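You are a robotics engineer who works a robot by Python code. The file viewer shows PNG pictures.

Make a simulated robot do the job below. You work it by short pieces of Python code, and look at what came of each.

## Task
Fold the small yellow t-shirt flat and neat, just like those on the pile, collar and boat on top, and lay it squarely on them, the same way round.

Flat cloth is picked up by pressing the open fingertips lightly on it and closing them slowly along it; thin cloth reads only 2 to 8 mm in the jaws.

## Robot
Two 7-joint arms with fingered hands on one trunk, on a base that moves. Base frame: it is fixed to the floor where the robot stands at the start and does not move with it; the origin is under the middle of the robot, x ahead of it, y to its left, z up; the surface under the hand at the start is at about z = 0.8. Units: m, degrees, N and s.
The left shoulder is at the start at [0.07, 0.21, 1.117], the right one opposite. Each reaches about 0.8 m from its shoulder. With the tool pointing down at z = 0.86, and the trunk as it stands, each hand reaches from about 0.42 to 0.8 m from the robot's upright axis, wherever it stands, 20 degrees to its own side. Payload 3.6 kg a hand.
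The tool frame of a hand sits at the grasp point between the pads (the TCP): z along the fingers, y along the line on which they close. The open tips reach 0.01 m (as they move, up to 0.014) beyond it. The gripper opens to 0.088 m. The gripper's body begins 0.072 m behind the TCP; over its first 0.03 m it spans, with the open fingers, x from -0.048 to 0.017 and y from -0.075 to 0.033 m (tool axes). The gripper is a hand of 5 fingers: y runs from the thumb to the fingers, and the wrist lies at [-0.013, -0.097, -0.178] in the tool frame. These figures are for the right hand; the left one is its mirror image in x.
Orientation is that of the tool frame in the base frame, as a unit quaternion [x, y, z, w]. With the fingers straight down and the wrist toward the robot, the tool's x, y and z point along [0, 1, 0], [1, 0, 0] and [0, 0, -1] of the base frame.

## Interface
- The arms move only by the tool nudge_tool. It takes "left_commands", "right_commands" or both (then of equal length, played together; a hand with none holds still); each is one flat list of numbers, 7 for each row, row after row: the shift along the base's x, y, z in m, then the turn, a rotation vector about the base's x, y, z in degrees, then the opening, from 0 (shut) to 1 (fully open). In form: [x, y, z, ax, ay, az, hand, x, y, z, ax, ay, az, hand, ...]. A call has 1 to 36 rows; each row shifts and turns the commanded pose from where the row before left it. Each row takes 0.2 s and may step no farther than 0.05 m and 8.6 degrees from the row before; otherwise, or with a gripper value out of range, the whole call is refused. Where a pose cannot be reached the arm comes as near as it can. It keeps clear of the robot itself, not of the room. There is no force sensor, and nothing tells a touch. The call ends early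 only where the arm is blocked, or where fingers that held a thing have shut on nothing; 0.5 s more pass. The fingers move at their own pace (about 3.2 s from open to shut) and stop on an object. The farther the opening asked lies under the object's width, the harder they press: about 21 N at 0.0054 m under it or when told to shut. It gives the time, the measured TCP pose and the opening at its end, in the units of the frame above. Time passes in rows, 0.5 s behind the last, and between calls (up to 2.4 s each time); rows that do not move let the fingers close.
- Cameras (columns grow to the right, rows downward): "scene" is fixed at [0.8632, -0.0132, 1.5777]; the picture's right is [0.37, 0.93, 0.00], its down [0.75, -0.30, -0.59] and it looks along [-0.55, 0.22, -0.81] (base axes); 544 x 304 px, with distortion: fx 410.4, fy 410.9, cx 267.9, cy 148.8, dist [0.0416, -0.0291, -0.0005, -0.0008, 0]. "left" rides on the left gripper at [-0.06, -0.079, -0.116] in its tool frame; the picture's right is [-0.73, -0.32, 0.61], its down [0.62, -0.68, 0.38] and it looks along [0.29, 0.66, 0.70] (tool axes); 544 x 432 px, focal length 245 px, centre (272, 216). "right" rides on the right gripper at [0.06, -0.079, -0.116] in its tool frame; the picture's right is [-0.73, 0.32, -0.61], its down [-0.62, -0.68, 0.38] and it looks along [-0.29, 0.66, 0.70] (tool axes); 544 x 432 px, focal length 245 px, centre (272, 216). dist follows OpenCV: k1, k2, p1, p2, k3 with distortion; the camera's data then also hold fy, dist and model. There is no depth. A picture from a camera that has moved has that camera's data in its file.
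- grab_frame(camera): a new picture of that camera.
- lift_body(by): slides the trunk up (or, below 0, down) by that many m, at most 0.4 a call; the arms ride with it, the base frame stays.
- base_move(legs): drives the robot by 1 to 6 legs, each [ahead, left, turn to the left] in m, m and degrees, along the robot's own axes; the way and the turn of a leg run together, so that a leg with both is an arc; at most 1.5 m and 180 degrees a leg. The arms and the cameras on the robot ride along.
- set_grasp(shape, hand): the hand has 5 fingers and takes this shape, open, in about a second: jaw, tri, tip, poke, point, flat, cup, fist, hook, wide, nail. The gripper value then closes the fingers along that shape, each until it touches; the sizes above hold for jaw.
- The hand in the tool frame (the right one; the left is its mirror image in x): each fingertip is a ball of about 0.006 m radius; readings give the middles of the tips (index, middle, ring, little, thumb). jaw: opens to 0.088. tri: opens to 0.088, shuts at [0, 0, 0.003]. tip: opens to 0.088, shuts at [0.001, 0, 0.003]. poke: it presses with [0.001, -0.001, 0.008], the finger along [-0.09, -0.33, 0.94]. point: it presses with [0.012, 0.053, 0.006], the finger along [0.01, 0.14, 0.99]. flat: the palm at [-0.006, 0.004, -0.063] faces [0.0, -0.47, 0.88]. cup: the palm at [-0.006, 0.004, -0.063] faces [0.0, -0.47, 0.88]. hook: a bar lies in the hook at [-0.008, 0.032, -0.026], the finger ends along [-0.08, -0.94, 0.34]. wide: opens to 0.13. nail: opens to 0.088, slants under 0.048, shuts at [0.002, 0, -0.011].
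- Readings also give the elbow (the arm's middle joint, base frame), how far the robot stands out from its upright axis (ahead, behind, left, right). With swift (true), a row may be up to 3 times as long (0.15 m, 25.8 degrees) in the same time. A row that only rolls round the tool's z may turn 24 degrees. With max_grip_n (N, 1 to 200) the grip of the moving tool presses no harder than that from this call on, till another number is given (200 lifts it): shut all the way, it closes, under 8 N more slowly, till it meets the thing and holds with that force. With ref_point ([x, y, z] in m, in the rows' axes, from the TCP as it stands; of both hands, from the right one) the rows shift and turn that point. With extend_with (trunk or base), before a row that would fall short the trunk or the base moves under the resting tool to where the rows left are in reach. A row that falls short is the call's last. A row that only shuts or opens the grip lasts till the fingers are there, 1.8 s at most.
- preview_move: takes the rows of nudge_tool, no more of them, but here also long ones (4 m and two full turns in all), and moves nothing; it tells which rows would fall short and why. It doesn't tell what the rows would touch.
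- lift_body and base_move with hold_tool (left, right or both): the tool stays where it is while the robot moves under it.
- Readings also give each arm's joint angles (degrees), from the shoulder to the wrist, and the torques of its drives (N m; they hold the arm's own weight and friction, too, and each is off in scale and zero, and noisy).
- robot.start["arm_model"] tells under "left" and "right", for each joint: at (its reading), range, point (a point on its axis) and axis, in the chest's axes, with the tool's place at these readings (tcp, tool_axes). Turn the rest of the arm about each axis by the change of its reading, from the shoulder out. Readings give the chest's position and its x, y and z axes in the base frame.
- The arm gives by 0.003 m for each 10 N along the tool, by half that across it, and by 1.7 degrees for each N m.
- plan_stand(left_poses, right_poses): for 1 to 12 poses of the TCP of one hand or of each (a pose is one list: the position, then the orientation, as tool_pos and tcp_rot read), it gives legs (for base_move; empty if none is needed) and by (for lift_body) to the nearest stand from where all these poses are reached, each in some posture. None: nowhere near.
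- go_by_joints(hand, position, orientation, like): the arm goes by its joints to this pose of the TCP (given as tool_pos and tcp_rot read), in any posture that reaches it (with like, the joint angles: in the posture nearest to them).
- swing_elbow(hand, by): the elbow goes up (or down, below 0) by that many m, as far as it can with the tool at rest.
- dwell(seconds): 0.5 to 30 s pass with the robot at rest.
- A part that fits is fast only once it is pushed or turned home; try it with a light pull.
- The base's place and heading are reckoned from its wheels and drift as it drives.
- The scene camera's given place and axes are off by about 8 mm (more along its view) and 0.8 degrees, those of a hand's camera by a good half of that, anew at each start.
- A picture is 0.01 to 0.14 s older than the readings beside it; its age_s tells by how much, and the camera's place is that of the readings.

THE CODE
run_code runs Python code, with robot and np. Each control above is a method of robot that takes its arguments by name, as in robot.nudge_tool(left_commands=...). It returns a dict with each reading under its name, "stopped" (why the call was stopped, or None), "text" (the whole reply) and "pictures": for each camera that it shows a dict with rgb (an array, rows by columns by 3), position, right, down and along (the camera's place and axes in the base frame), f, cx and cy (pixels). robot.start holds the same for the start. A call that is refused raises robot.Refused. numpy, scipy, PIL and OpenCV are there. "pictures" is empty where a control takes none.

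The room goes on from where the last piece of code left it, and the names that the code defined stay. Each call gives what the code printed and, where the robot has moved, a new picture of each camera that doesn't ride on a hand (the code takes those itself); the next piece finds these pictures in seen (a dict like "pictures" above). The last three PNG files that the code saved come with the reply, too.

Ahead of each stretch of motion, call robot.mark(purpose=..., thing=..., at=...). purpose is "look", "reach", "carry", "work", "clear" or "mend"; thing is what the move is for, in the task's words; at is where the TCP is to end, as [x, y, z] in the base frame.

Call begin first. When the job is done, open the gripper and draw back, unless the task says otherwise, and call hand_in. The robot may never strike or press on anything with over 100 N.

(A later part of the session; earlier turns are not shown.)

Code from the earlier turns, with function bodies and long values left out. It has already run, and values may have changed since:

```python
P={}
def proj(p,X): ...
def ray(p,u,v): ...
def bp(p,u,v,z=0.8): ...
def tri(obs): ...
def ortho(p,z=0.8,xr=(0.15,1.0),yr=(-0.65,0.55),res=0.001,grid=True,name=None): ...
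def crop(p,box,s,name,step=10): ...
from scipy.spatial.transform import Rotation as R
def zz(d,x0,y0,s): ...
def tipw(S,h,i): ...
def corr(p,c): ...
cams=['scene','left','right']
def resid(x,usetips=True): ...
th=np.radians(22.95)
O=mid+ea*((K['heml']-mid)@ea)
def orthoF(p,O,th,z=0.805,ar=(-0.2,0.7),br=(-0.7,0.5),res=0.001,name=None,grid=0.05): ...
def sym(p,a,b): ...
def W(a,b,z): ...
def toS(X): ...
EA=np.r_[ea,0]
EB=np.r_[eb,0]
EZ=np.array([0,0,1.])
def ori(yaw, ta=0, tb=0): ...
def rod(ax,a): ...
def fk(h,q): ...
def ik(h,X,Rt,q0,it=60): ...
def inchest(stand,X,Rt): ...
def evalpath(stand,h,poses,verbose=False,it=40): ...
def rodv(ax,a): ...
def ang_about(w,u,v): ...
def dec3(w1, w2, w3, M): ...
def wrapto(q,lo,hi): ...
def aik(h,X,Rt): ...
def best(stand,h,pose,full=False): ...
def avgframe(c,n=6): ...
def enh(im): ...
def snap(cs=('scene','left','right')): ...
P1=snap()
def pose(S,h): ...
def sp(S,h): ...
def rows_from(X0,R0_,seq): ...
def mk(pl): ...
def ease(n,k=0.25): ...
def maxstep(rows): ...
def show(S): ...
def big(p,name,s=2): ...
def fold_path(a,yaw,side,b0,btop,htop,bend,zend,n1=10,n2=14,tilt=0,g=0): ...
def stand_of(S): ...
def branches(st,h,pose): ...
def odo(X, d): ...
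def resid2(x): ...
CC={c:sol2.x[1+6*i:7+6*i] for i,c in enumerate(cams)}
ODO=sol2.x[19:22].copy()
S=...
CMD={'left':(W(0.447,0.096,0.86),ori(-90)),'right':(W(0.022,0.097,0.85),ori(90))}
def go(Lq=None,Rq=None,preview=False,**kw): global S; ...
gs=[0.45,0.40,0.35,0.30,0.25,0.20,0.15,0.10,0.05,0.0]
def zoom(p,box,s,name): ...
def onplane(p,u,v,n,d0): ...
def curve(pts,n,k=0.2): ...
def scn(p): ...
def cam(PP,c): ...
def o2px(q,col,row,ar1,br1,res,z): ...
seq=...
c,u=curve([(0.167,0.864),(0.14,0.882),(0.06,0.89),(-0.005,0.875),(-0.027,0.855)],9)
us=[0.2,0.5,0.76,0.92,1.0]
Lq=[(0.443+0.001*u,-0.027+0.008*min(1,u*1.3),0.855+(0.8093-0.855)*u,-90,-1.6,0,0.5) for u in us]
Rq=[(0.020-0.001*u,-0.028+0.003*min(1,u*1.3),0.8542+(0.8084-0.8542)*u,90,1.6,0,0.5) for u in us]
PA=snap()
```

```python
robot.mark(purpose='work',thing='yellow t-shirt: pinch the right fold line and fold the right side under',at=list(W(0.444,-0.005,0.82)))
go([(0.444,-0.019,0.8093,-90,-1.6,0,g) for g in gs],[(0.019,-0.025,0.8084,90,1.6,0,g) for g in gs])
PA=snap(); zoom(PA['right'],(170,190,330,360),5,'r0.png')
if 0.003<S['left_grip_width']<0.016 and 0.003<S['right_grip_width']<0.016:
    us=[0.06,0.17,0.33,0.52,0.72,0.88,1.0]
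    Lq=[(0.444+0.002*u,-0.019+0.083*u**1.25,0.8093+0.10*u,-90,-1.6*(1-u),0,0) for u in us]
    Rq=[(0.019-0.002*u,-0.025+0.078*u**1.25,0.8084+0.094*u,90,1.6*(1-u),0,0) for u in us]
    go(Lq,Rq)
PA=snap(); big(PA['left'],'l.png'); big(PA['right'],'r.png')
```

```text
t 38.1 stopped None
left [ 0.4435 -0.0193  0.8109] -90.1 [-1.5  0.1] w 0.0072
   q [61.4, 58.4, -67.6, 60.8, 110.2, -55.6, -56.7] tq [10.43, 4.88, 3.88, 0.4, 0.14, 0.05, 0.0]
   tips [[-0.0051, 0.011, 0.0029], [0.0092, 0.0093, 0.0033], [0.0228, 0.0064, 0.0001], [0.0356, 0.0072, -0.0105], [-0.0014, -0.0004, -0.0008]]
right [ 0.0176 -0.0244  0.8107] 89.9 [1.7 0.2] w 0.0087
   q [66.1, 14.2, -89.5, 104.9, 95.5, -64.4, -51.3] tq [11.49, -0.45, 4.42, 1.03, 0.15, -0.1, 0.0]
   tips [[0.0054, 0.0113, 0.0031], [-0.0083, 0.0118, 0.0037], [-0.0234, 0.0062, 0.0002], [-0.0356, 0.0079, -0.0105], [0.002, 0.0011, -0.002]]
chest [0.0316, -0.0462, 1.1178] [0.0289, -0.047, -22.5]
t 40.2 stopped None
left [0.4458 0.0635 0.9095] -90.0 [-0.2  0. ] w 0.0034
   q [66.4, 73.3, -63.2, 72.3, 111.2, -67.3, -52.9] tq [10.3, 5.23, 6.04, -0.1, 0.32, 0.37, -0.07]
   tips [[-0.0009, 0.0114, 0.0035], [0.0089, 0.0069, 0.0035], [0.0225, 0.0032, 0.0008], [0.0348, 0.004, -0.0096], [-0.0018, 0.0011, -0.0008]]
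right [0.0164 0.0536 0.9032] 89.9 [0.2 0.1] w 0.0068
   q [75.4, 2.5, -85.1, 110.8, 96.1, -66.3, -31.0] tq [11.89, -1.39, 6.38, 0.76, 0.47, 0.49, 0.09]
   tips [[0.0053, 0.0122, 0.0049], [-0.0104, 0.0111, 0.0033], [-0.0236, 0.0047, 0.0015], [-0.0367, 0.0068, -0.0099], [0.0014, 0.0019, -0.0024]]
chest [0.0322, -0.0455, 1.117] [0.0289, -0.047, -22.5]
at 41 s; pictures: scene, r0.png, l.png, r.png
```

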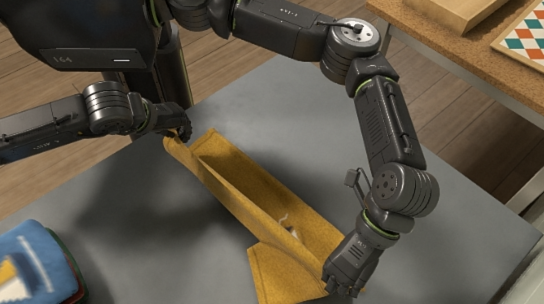

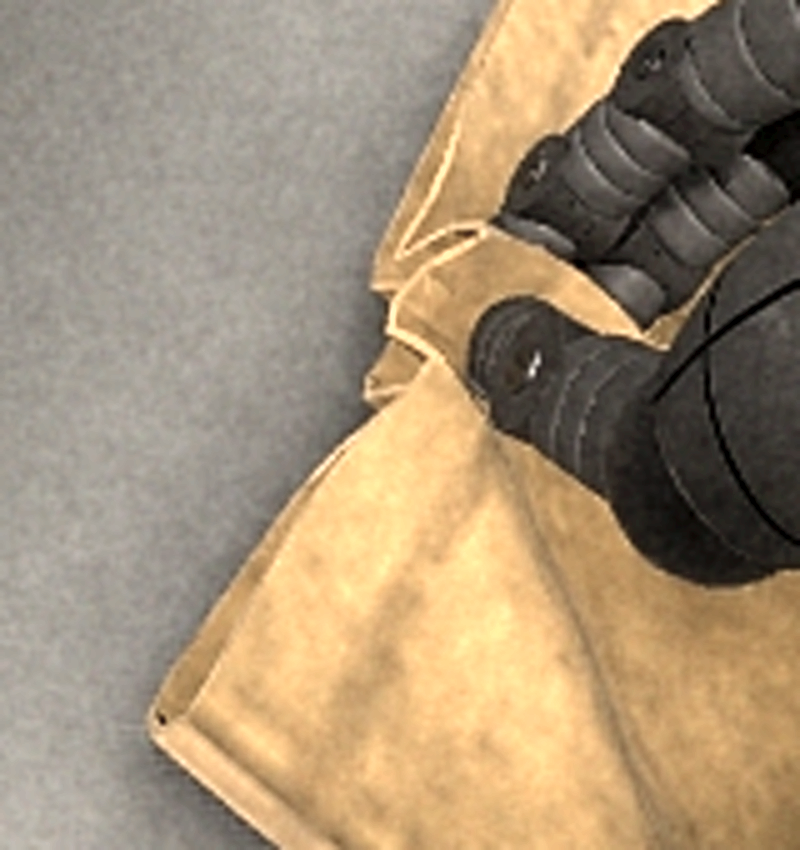

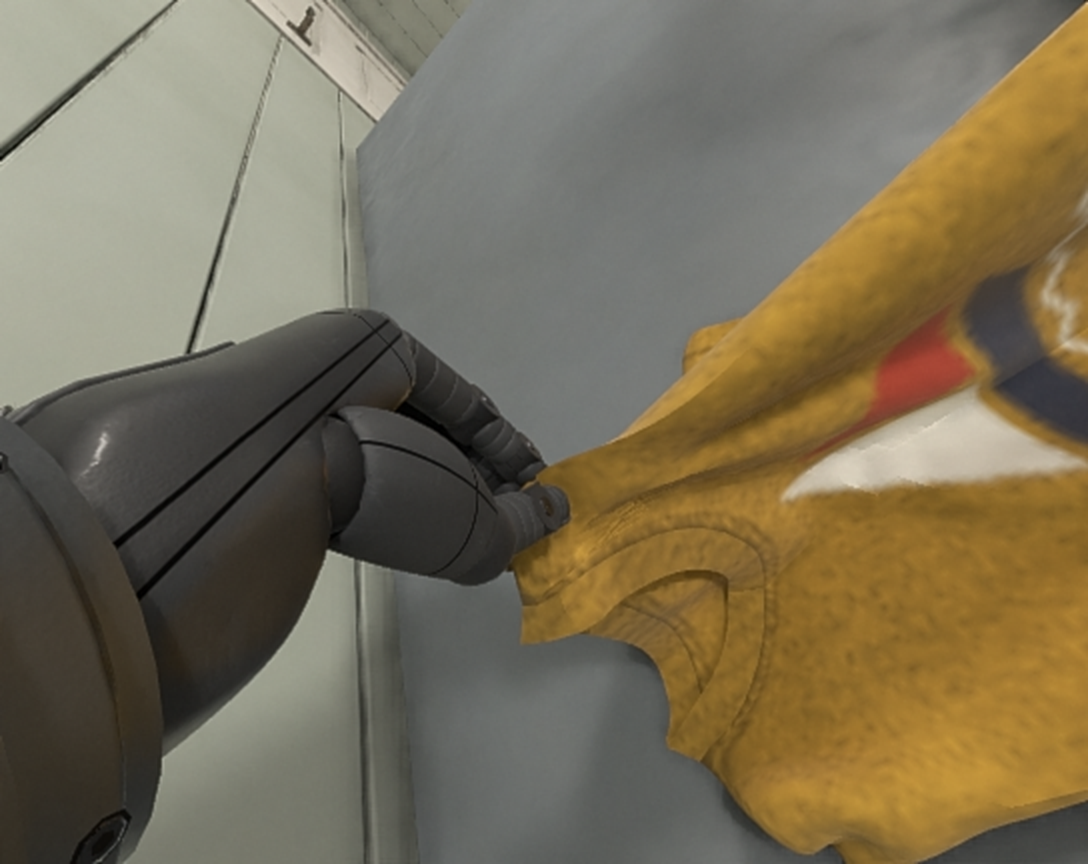

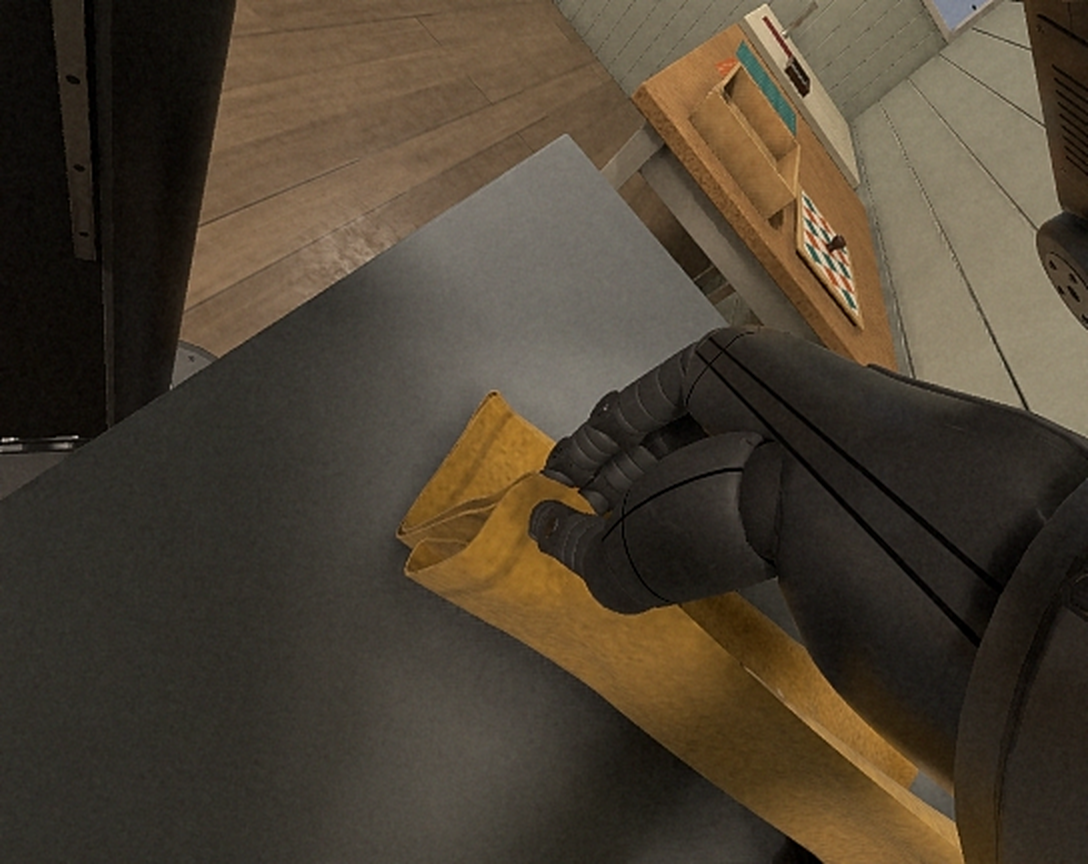

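```python
PA={c:avgframe(c,4) for c in cams}
zoom(PA['right'],(180,180,330,320),7,'r.png'); zoom(PA['left'],(240,190,420,400),5,'l.png')
orthoF(cam(PA,'scene'),O,th,z=0.808,ar=(-0.06,0.55),br=(-0.15,0.3),res=0.0006,name='a.png')
print(toS(bp(cam(PA,'right'),495/2,390/2,0.808)))
```

```text
[1.20567694e-04 1.73017345e-01 8.08000000e-01]
at 41 s; pictures: r.png, l.png, a.png
```

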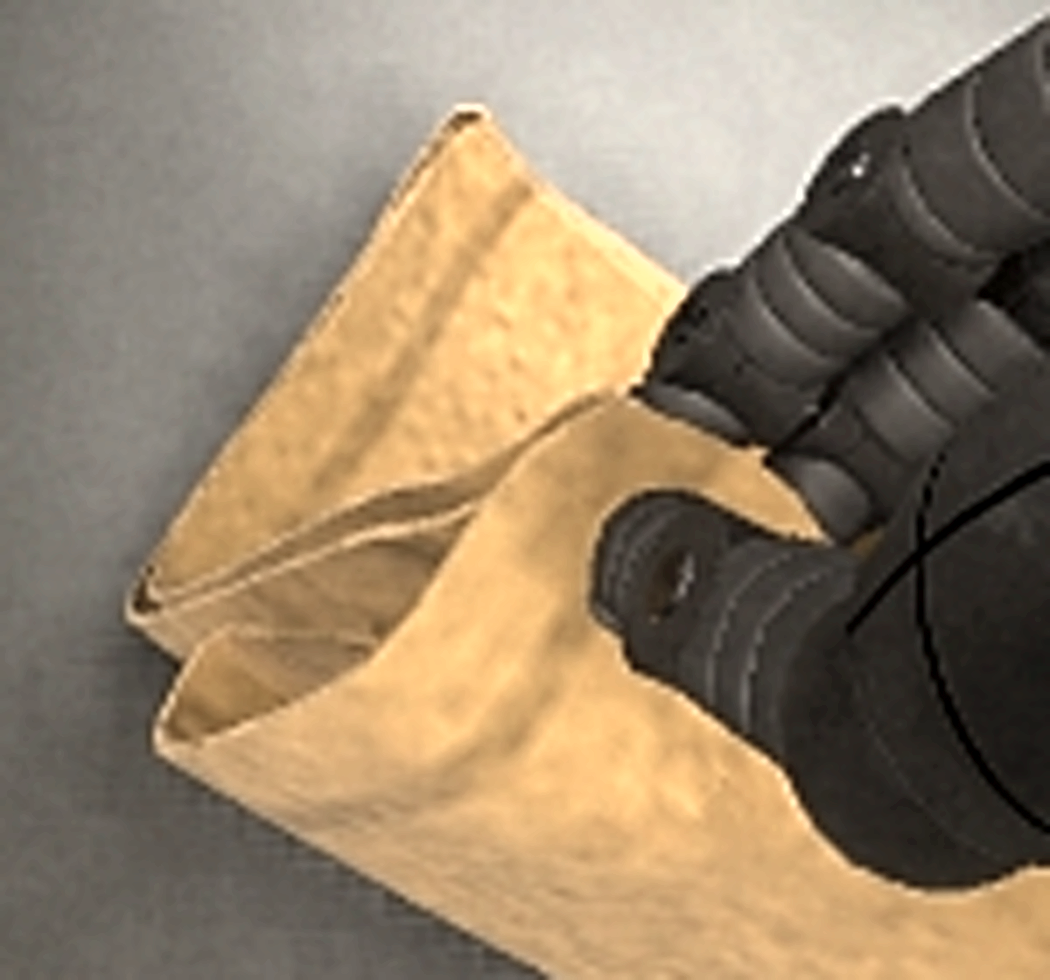

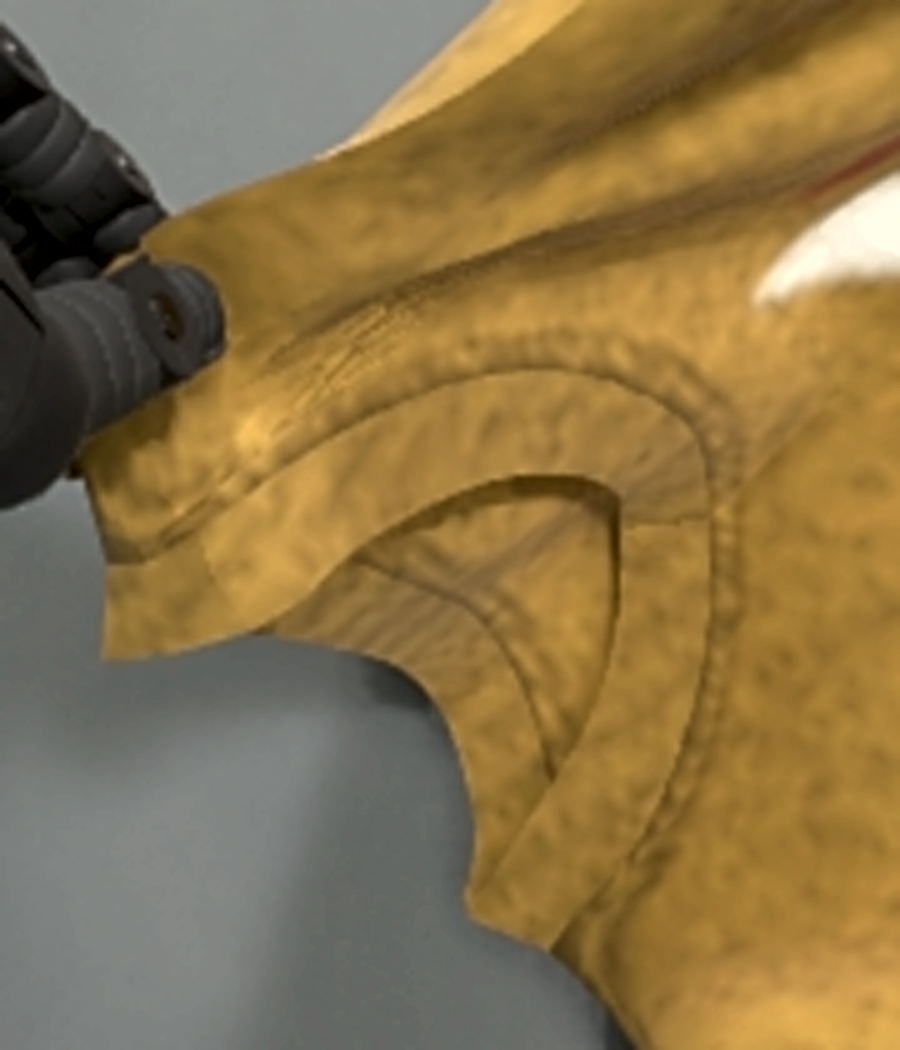

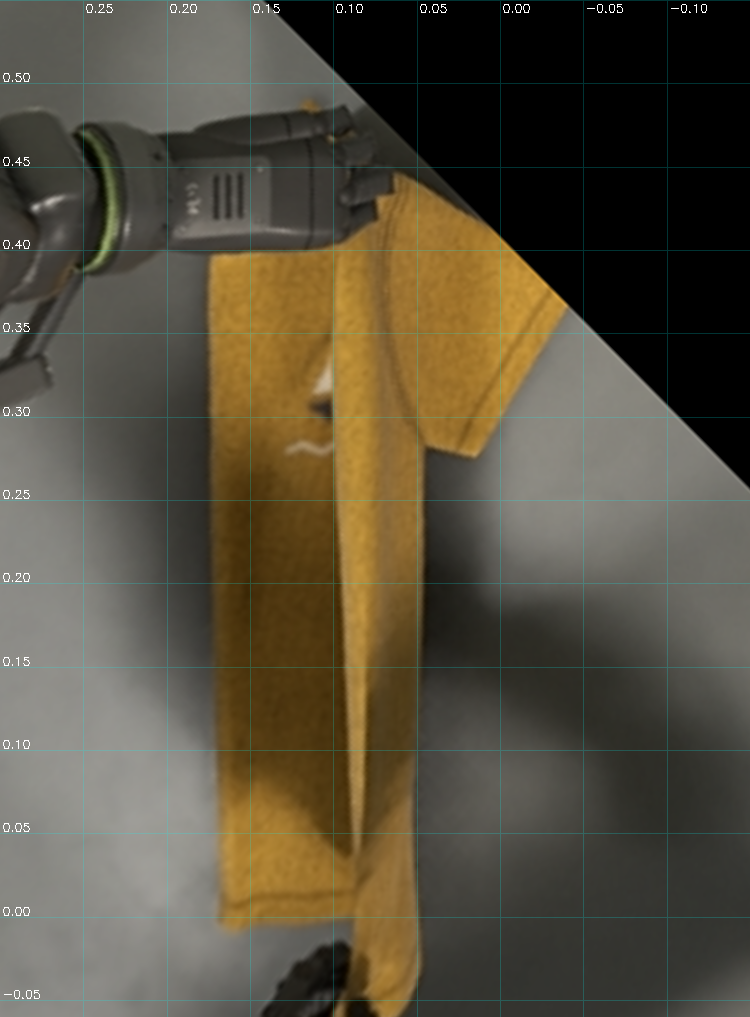

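```python
us=ease(8)
Lq=[(0.4455,0.064+0.104*u,0.9093+0.101*u,-90,0,0,0) for u in us]
Rq=[(0.018,0.053+0.097*u,0.9024+0.083*u,90,0,0,0) for u in us]
go(Lq,Rq)
PA={c:avgframe(c,4) for c in cams}; P10=PA; S10=S
big(PA['left'],'l.png'); big(PA['right'],'r.png'); zoom(PA['scene'],(130,60,420,304),4,'s.png')
```

```text
t 43.1 stopped None
left [0.4456 0.1684 1.0106] -90.0 [-0.2  0. ] w 0.0034
   q [119.4, 84.5, -108.7, 70.7, 120.6, -81.0, -58.7] tq [7.51, -6.96, 5.69, -0.6, 0.4, 0.38, -0.06]
   tips [[-0.0009, 0.0114, 0.0035], [0.0089, 0.0069, 0.0035], [0.0225, 0.0032, 0.0008], [0.0348, 0.004, -0.0096], [-0.0018, 0.0011, -0.0008]]
right [0.0176 0.1511 0.9868] 90.0 [-0.  -0.1] w 0.0068
   q [99.6, -13.5, -86.5, 104.9, 111.5, -53.5, -20.9] tq [10.37, 1.45, 6.56, -0.91, 0.32, 0.51, 0.06]
   tips [[0.0053, 0.0122, 0.0049], [-0.0104, 0.0101, 0.0021], [-0.0236, 0.0047, 0.0015], [-0.0367, 0.0068, -0.0099], [0.0014, 0.0019, -0.0024]]
chest [0.0322, -0.0449, 1.1169] [0.0289, -0.047, -22.5]
at 44 s; pictures: scene, l.png, r.png, s.png
```

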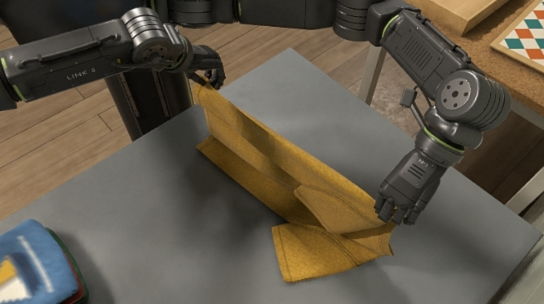

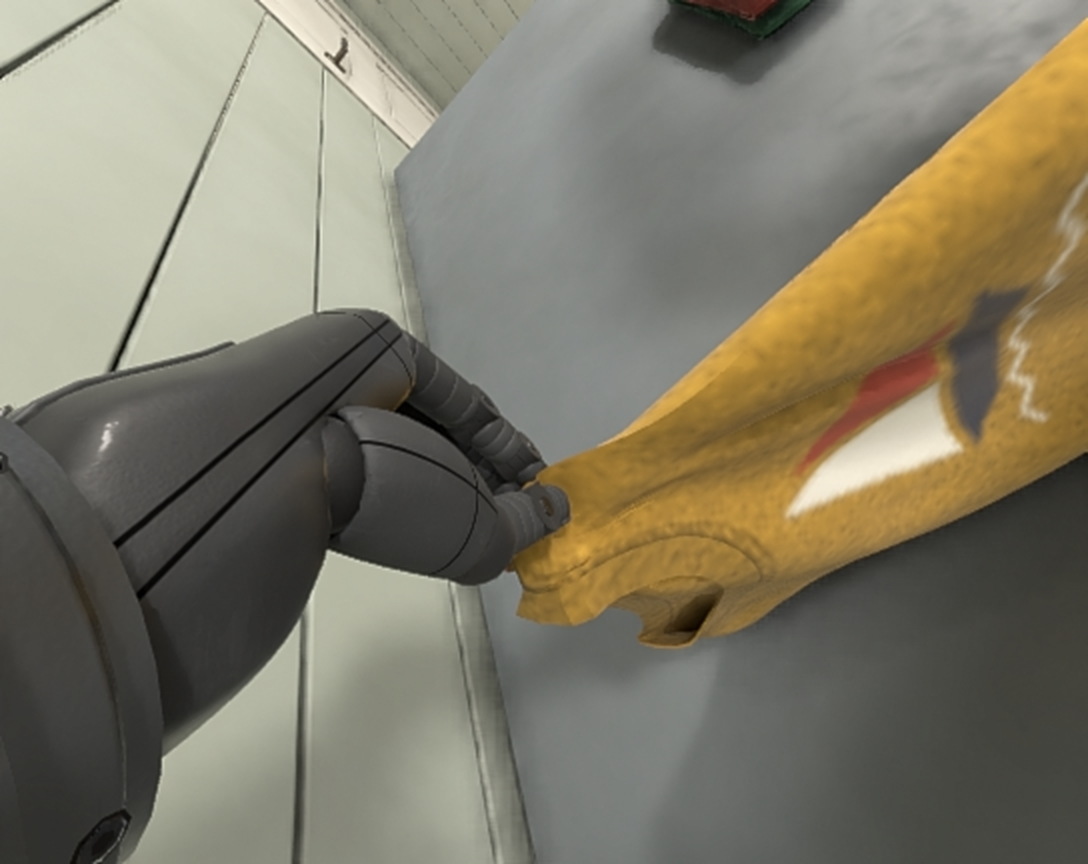

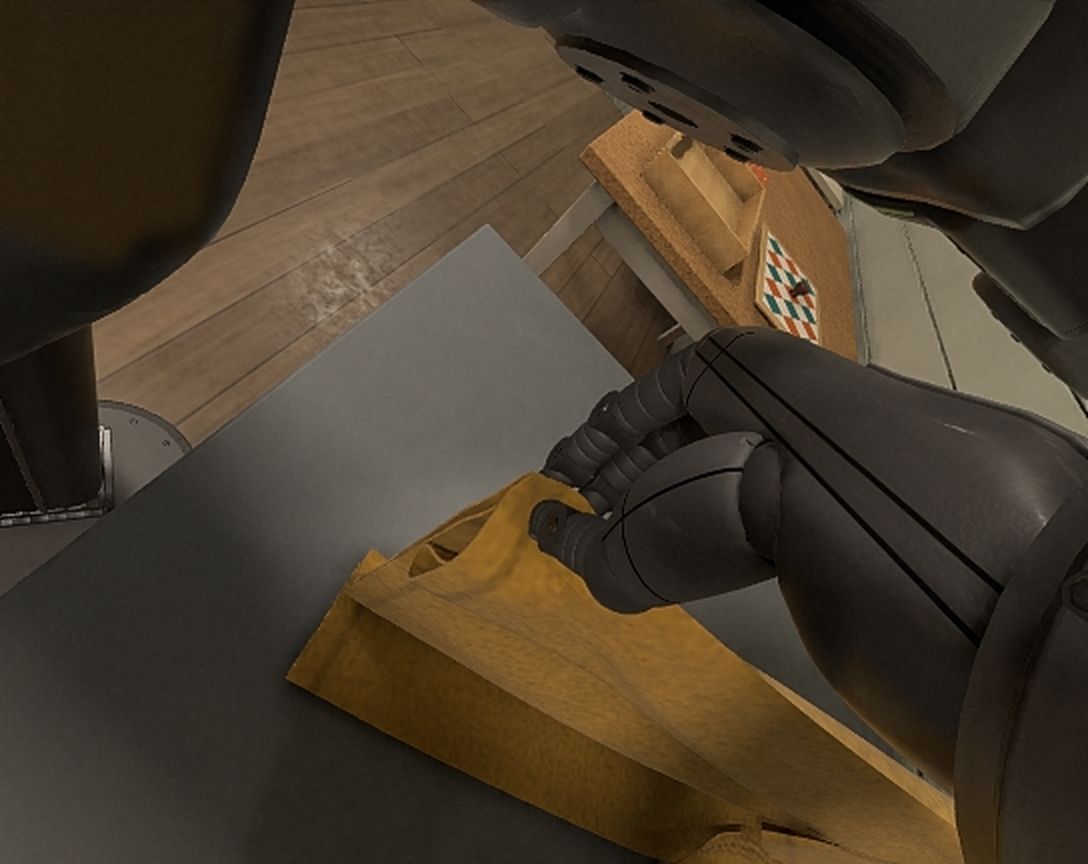

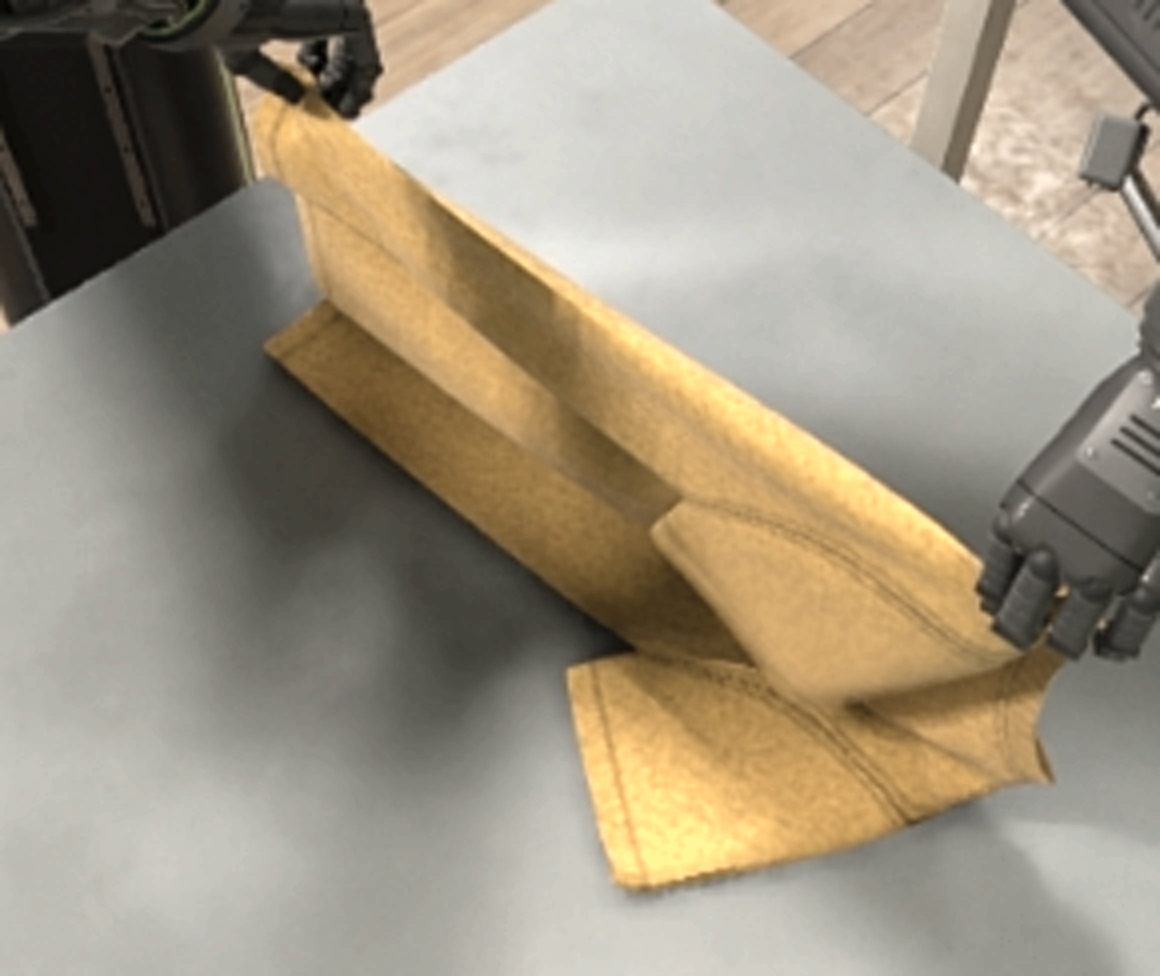

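```python
qs=cam(PA,'scene'); qr=cam(PA,'right')
def sc(X,Y): return (130+X/4-.5,60+Y/4-.5)
for nm,(X,Y),zs in [('flap1 hem corner',(265,348),[0.803]),('flap1 root',(328,300),[0.804]),('armpit1',(636,652),[0.804]),('sl1 low',(567,668),[0.804]),('sl1 tip',(625,890),[0.804]),('seam1 top',(915,823),[0.805]),('sl2 tip',(820,706),[0.81,0.83,0.85]),('sl2 low',(652,530),[0.86,0.88,0.9]),('armpit2',(682,499),[0.9,0.92])]:
    print(nm,[np.round(toS(bp(qs,*sc(X,Y),z)),3) for z in zs])
print('flap1 corner r',np.round(toS(bp(qr,288/2,679/2,0.803)),3),'fold1 corner',np.round(toS(bp(qr,374/2,549/2,0.806)),3))
print('flap2 corner',onplane(qr,410/2,575/2,EA,-0.008))
zoom(PA['scene'],(260,160,410,290),8,'s.png'); zoom(PA['right'],(130,220,480,432),4,'r.png')
```

```text
flap1 hem corner [array([0.008, 0.105, 0.803])]
flap1 root [array([0.008, 0.154, 0.804])]
armpit1 [array([0.295, 0.117, 0.804])]
sl1 low [array([0.276, 0.085, 0.804])]
sl1 tip [array([0.375, 0.024, 0.804])]
seam1 top [array([0.453, 0.146, 0.805])]
sl2 tip [array([0.383, 0.159, 0.81 ]), array([0.386, 0.15 , 0.83 ]), array([0.39 , 0.141, 0.85 ])]
sl2 low [array([0.271, 0.15 , 0.86 ]), array([0.278, 0.141, 0.88 ]), array([0.285, 0.132, 0.9  ])]
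armpit2 [array([0.284, 0.155, 0.9  ]), array([0.291, 0.145, 0.92 ])]
flap1 corner r [0.01  0.107 0.803] fold1 corner [0.009 0.184 0.806]
flap2 corner [-0.008  0.123  0.968]
at 44 s; pictures: s.png, r.png
```

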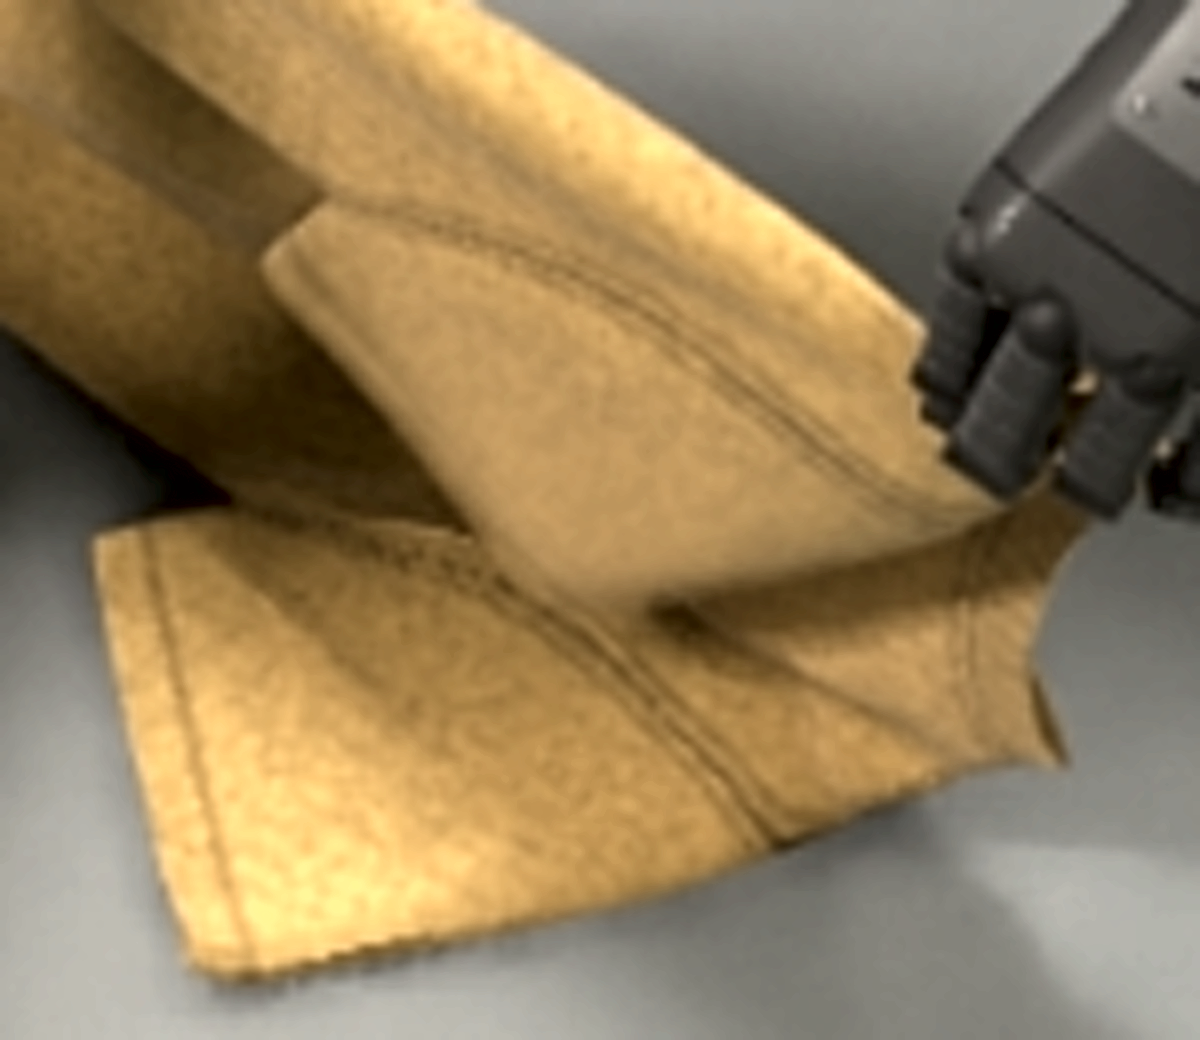

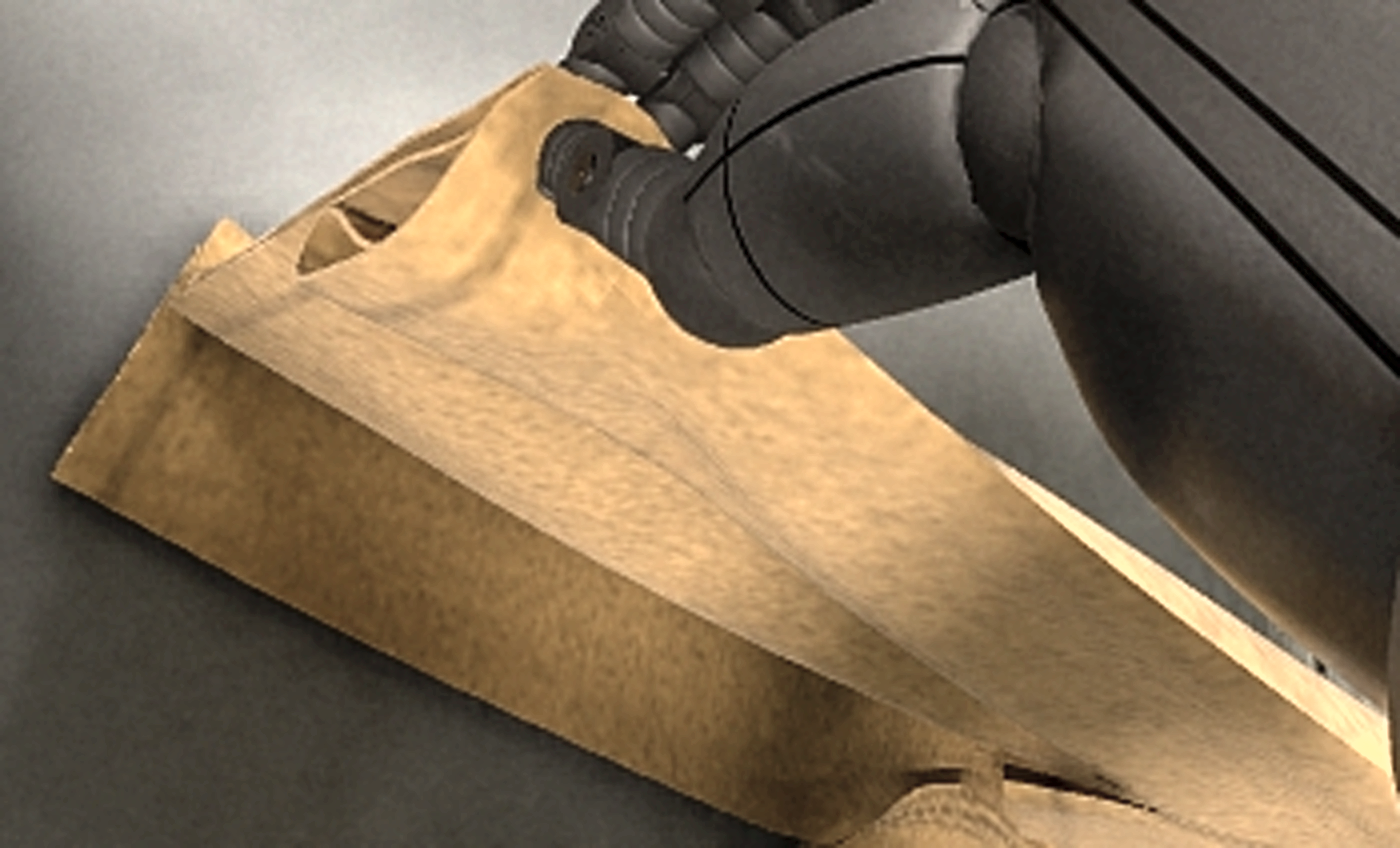

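```python
cl_,u=curve([(0.168,1.0103),(0.148,0.978),(0.085,0.905),(0.033,0.860),(0.000,0.823)],18)
cr_,u=curve([(0.150,0.9854),(0.130,0.957),(0.075,0.888),(0.022,0.851),(-0.011,0.821)],18)
Lq=[(0.4455,b,z,-90,15*t**2,0,0) for (b,z),t in zip(cl_,u)]
Rq=[(0.018,b,z,90,15*t**2,0,0) for (b,z),t in zip(cr_,u)]
pv=robot.preview_move(left_commands=rows_from(*CMD['left'],mk(Lq)),right_commands=rows_from(*CMD['right'],mk(Rq)))['text']; print(pv)
if pv.startswith('every row'):
    go(Lq,Rq)
    PA={c:avgframe(c,4) for c in cams}; P11=PA; S11=S
    big(PA['left'],'l.png'); big(PA['right'],'r.png'); orthoF(cam(PA,'scene'),O,th,z=0.81,ar=(-0.06,0.55),br=(-0.15,0.3),res=0.0006,name='a.png')
```

```text
every row is in reach
left fingertips at the last pose, as now bent (base frame): [[0.724, 0.112, 0.816], [0.732, 0.12, 0.818], [0.744, 0.128, 0.821], [0.756, 0.129, 0.832], [0.72, 0.12, 0.824]]
right fingertips at the last pose, as now bent (base frame): [[0.321, -0.045, 0.821], [0.336, -0.041, 0.822], [0.35, -0.041, 0.823], [0.362, -0.037, 0.834], [0.33, -0.055, 0.824]]
t 47.8 stopped None
left [ 4.451e-01 -2.000e-04  8.233e-01] -90.2 [14.9  0.2] w 0.0034
   q [95.5, 53.2, -122.1, 59.3, 126.8, -53.4, -52.4] tq [12.71, -1.32, 4.31, -2.25, 0.2, 0.32, -0.03]
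   tips [[-0.0009, 0.0114, 0.0035], [0.0089, 0.0069, 0.0035], [0.0225, 0.0032, 0.0008], [0.0348, 0.004, -0.0096], [-0.0018, 0.0011, -0.0008]]
right [ 0.0168 -0.0098  0.8218] 89.9 [14.8  0.3] w 0.0068
   q [66.5, 16.7, -91.5, 103.0, 110.8, -56.4, -63.3] tq [12.7, -0.6, 5.64, 1.45, 0.63, 0.32, 0.02]
   tips [[0.0053, 0.0122, 0.0049], [-0.0104, 0.0101, 0.0021], [-0.0236, 0.0047, 0.0015], [-0.0367, 0.0068, -0.0099], [0.0014, 0.0019, -0.0024]]
chest [0.0325, -0.0465, 1.1176] [0.0289, -0.047, -22.5]
at 48 s; pictures: scene, l.png, r.png, a.png
```

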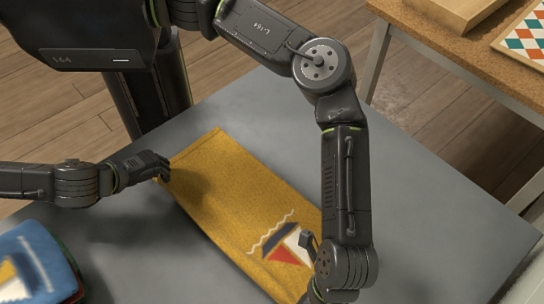

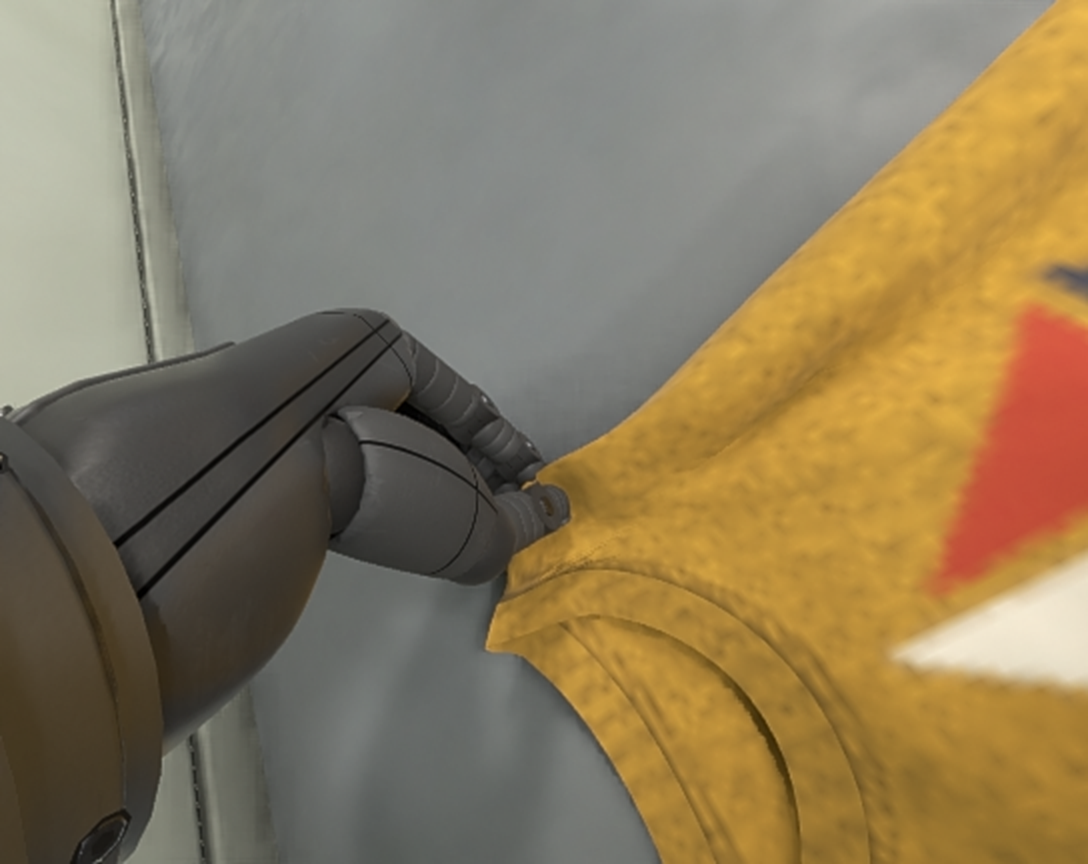

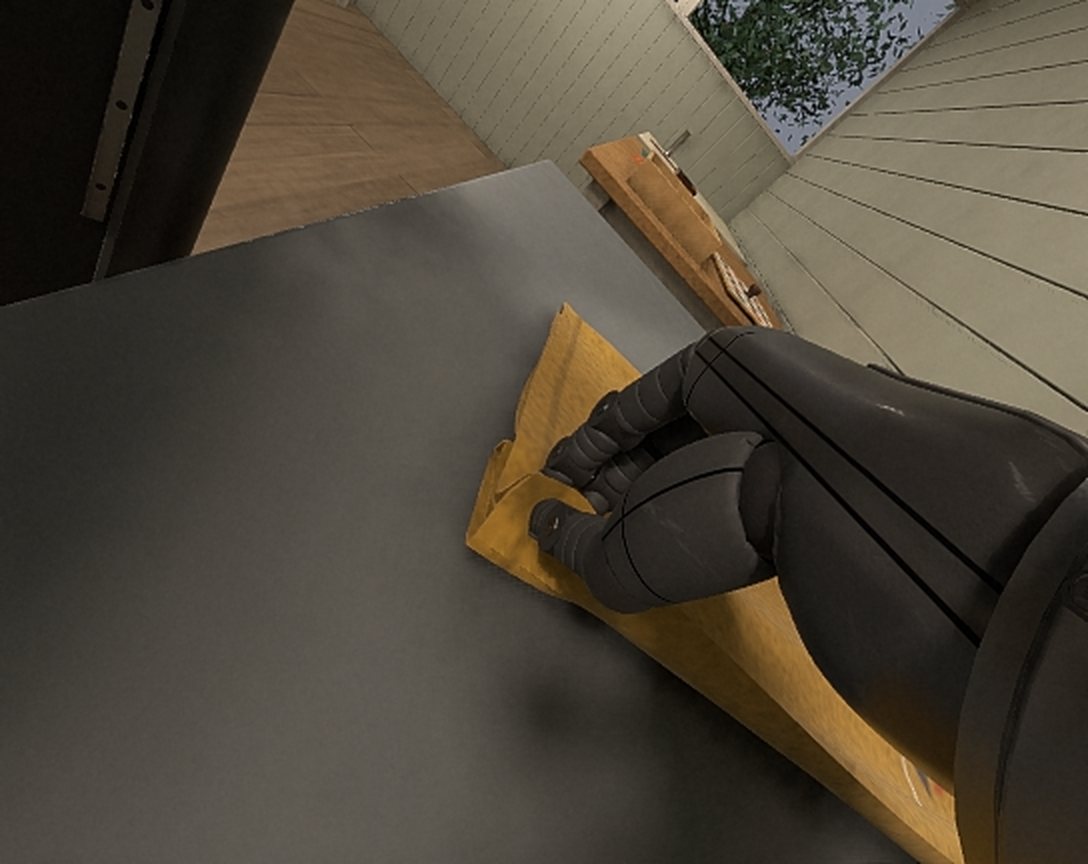

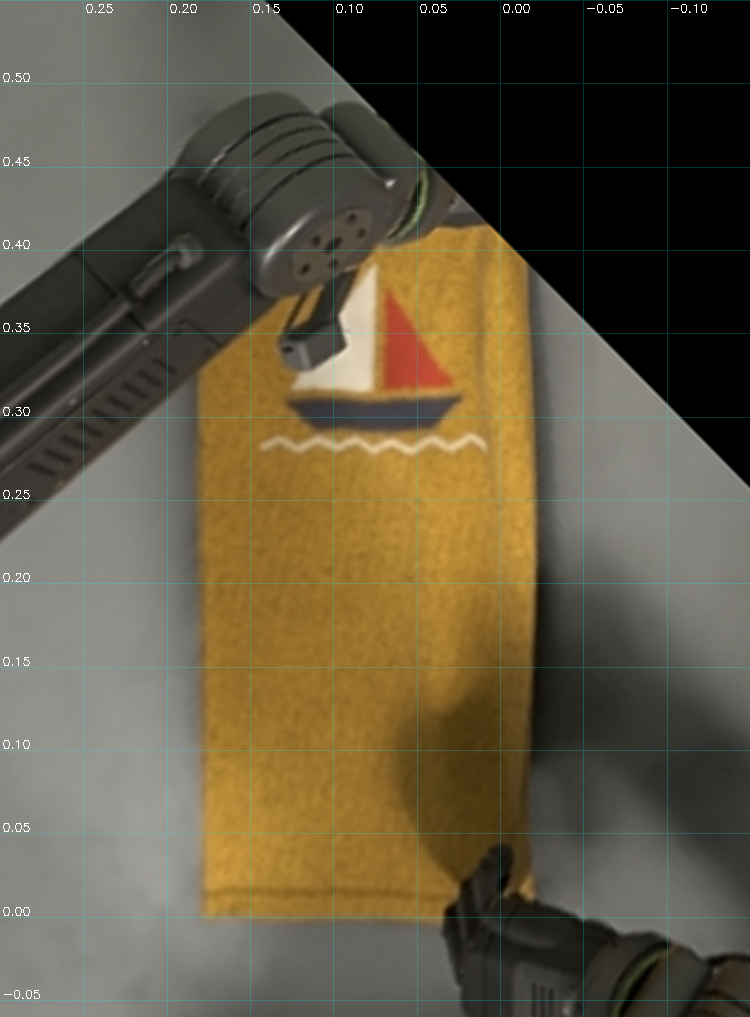

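```python
zoom(PA['right'],(215,135,345,325),6,'r.png')
qr=cam(PA,'right')
for nm,(u_,v_),z in [('bulge',(466,545),0.804),('flap end',(505,442),0.804),('fold1',(565,301),0.806),('hem',(520,400),0.805),('hem2',(497,495),0.81)]:
    print(nm,np.round(toS(bp(qr,u_/2,v_/2,z)),3))
```

```text
bulge [ 0.001 -0.018  0.804]
flap end [0.    0.035 0.804]
fold1 [0.002 0.194 0.806]
hem [-0.001  0.064  0.805]
hem2 [0.002 0.001 0.81 ]
at 48 s; pictures: r.png
```

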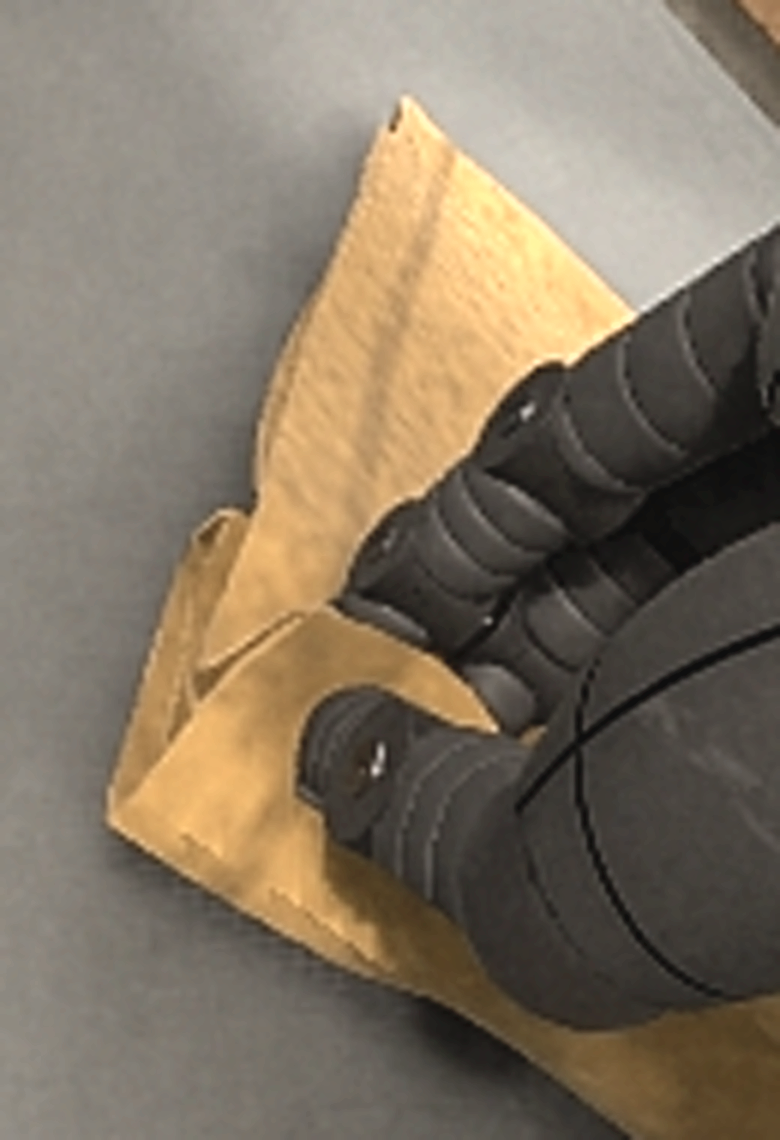

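```python
# pile by triangulation between the two right-camera views and the scene view
qa=corr(P['right'],CC['right']); qb=corr(P1['right'],CC['right']); qs0=scn(P1['scene'])
def toodo(q):
    q=dict(q); Rz=R.from_rotvec([0,0,ODO[2]]).as_matrix(); q['position']=odo(q['position'],ODO)
    for k in ('right','down','along'): q[k]=Rz@q[k]
    return q
qa=toodo(qa)
for nm,obs in {'collar tip far':[(qa,1112/3-.5,1165/3-.5),(qb,496/2-.5,455/2-.5)],'shoulder far':[(qa,1080/3-.5,1056/3-.5),(qb,457/2-.5,389/2-.5)],
  'sail':[(qa,857/3-.5,1155/3-.5),(qb,191/2-.5,452/2-.5),(qs0,250/8-.5,200+775/8-.5)],'wave far':[(qa,795/3-.5,1100/3-.5),(qb,98/2-.5,415/2-.5),(qs0,405/8-.5,200+728/8-.5)],'wave near':[(qb,83/2-.5,793/2-.5),(qs0,160/8-.5,200+295/8-.5)]}.items():
    X,e=tri(obs); print(nm,np.round(toS(X),4),np.round(e,4))
def Rab(ax,d): return R.from_rotvec(ax*np.radians(d)).as_matrix()
def pair(a,b,z,psi,hs=0.074,pitch=0,lean=8,toe=4,lev=0):
    Rp=Rab(EZ,psi); out={}
    for h,sg in (('left',1),('right',-1)):
        Rm=Rp@Rab(EB,pitch)@Rab(EA,-sg*lean)@ori(-sg*toe)
        out[h]=(W(a,b,z)+Rp@EB*sg*hs,Rm)
    return out
def bestX(stand,h,X,Rm):
    r=aik(h,*inchest(stand,X,Rm))
    if r is None: return (-99,0)
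    q,mg,el=r; m=np.where((q[:,5]<0)&(q[:,1]<90)&(q[:,4]>0),mg.min(1),-98); i=m.argmax(); return (round(m[i]),int(mg[i].argmin())+1)
A_=[pair(0.235,0.08,0.815,0),pair(0.33,0.08,0.93,0),pair(0.43,0.08,1.06,0),pair(0.43,0.08,1.14,0)]
B_=[pair(0.032,-0.49,1.14,-93),pair(0.038,-0.37,1.0,-93),pair(0.044,-0.255,0.895,-93,pitch=-15)]
for st in [(-0.254,0.115,-45,1.117),(-0.254,0.115,-20,1.117),(-0.254,0.115,-10,1.117),(-0.28,0.1,-15,1.117),(-0.28,0.1,-5,1.117),(-0.30,0.08,0,1.117),(-0.27,0.1,-12,1.2),(-0.27,0.1,-12,1.25)]:
    print('A',st,[bestX(st,'left',*p['left']) for p in A_],[bestX(st,'right',*p['right']) for p in A_])
for st in [(-0.254,0.115,-45,1.117),(-0.254,0.115,-60,1.117),(-0.254,0.115,-70,1.117),(-0.254,0.115,-80,1.117),(-0.254,0.15,-70,1.117),(-0.254,0.15,-80,1.117),(-0.254,0.07,-70,1.117),(-0.254,0.115,-70,1.2),(-0.254,0.115,-70,1.25),(-0.27,0.1,-65,1.2)]:
    print('B',st,[bestX(st,'left',*p['left']) for p in B_],[bestX(st,'right',*p['right']) for p in B_])
p=pair(0.235,0.08,0.815,0)
print(toS(p['left'][0]+p['left'][1]@[-0.06,-0.079,-0.116]),toS(p['right'][0]+p['right'][1]@[0.06,-0.079,-0.116]))
```

```text
collar tip far [ 0.0796 -0.4853  0.8491] [0.0003 0.0003]
shoulder far [ 0.1262 -0.464   0.8548] [0.0001 0.0001]
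sail [ 0.0917 -0.315   0.859 ] [0.0005 0.0004 0.0007]
wave far [ 0.1089 -0.2855  0.8622] [0.0009 0.0001 0.001 ]
wave near [-0.0265 -0.2767  0.8577] [0.0006 0.0006]
A (-0.254, 0.115, -45, 1.117) [(-99, 0), (5, 6), (0, 5), (-4, 1)] [(11, 2), (-11, 2), (-99, 0), (-99, 0)]
A (-0.254, 0.115, -20, 1.117) [(13, 4), (22, 3), (24, 3), (18, 3)] [(33, 3), (32, 6), (-99, 0), (-99, 0)]
A (-0.254, 0.115, -10, 1.117) [(20, 6), (26, 6), (26, 6), (22, 6)] [(30, 3), (33, 6), (27, 2), (15, 4)]
A (-0.28, 0.1, -15, 1.117) [(21, 3), (27, 6), (25, 6), (21, 6)] [(33, 6), (33, 6), (-99, 0), (-99, 0)]
A (-0.28, 0.1, -5, 1.117) [(25, 6), (30, 6), (28, 3), (22, 6)] [(30, 3), (33, 6), (27, 2), (-99, 0)]
A (-0.3, 0.08, 0, 1.117) [(29, 6), (33, 6), (26, 4), (-99, 0)] [(29, 6), (32, 3), (25, 4), (-99, 0)]
A (-0.27, 0.1, -12, 1.2) [(25, 6), (29, 6), (31, 6), (26, 6)] [(34, 6), (36, 3), (19, 2), (9, 4)]
A (-0.27, 0.1, -12, 1.25) [(27, 6), (32, 3), (34, 6), (29, 6)] [(36, 6), (37, 2), (20, 2), (18, 2)]
B (-0.254, 0.115, -45, 1.117) [(-99, 0), (31, 2), (41, 4)] [(8, 3), (9, 3), (-1, 7)]
B (-0.254, 0.115, -60, 1.117) [(-99, 0), (36, 3), (27, 4)] [(15, 6), (17, 6), (7, 2)]
B (-0.254, 0.115, -70, 1.117) [(17, 5), (33, 6), (19, 4)] [(18, 3), (21, 3), (3, 6)]
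B (-0.254, 0.115, -80, 1.117) [(21, 3), (31, 3), (13, 4)] [(11, 2), (17, 2), (0, 6)]
B (-0.254, 0.15, -70, 1.117) [(-99, 0), (34, 6), (26, 4)] [(16, 6), (21, 3), (6, 6)]
B (-0.254, 0.15, -80, 1.117) [(17, 6), (31, 6), (19, 4)] [(-99, 0), (18, 2), (3, 2)]
B (-0.254, 0.07, -70, 1.117) [(23, 6), (33, 3), (12, 4)] [(17, 3), (22, 6), (-1, 2)]
B (-0.254, 0.115, -70, 1.2) [(28, 6), (39, 6), (26, 4)] [(21, 3), (20, 3), (0, 6)]
B (-0.254, 0.115, -70, 1.25) [(32, 6), (42, 6), (32, 4)] [(22, 6), (18, 3), (-1, 2)]
B (-0.27, 0.1, -65, 1.2) [(27, 6), (39, 6), (29, 4)] [(20, 3), (18, 6), (0, 2)]
[0.15200705 0.11632986 0.93743419] [0.15200705 0.04367014 0.93743419]
at 48 s; pictures: none, as the robot has not moved
```

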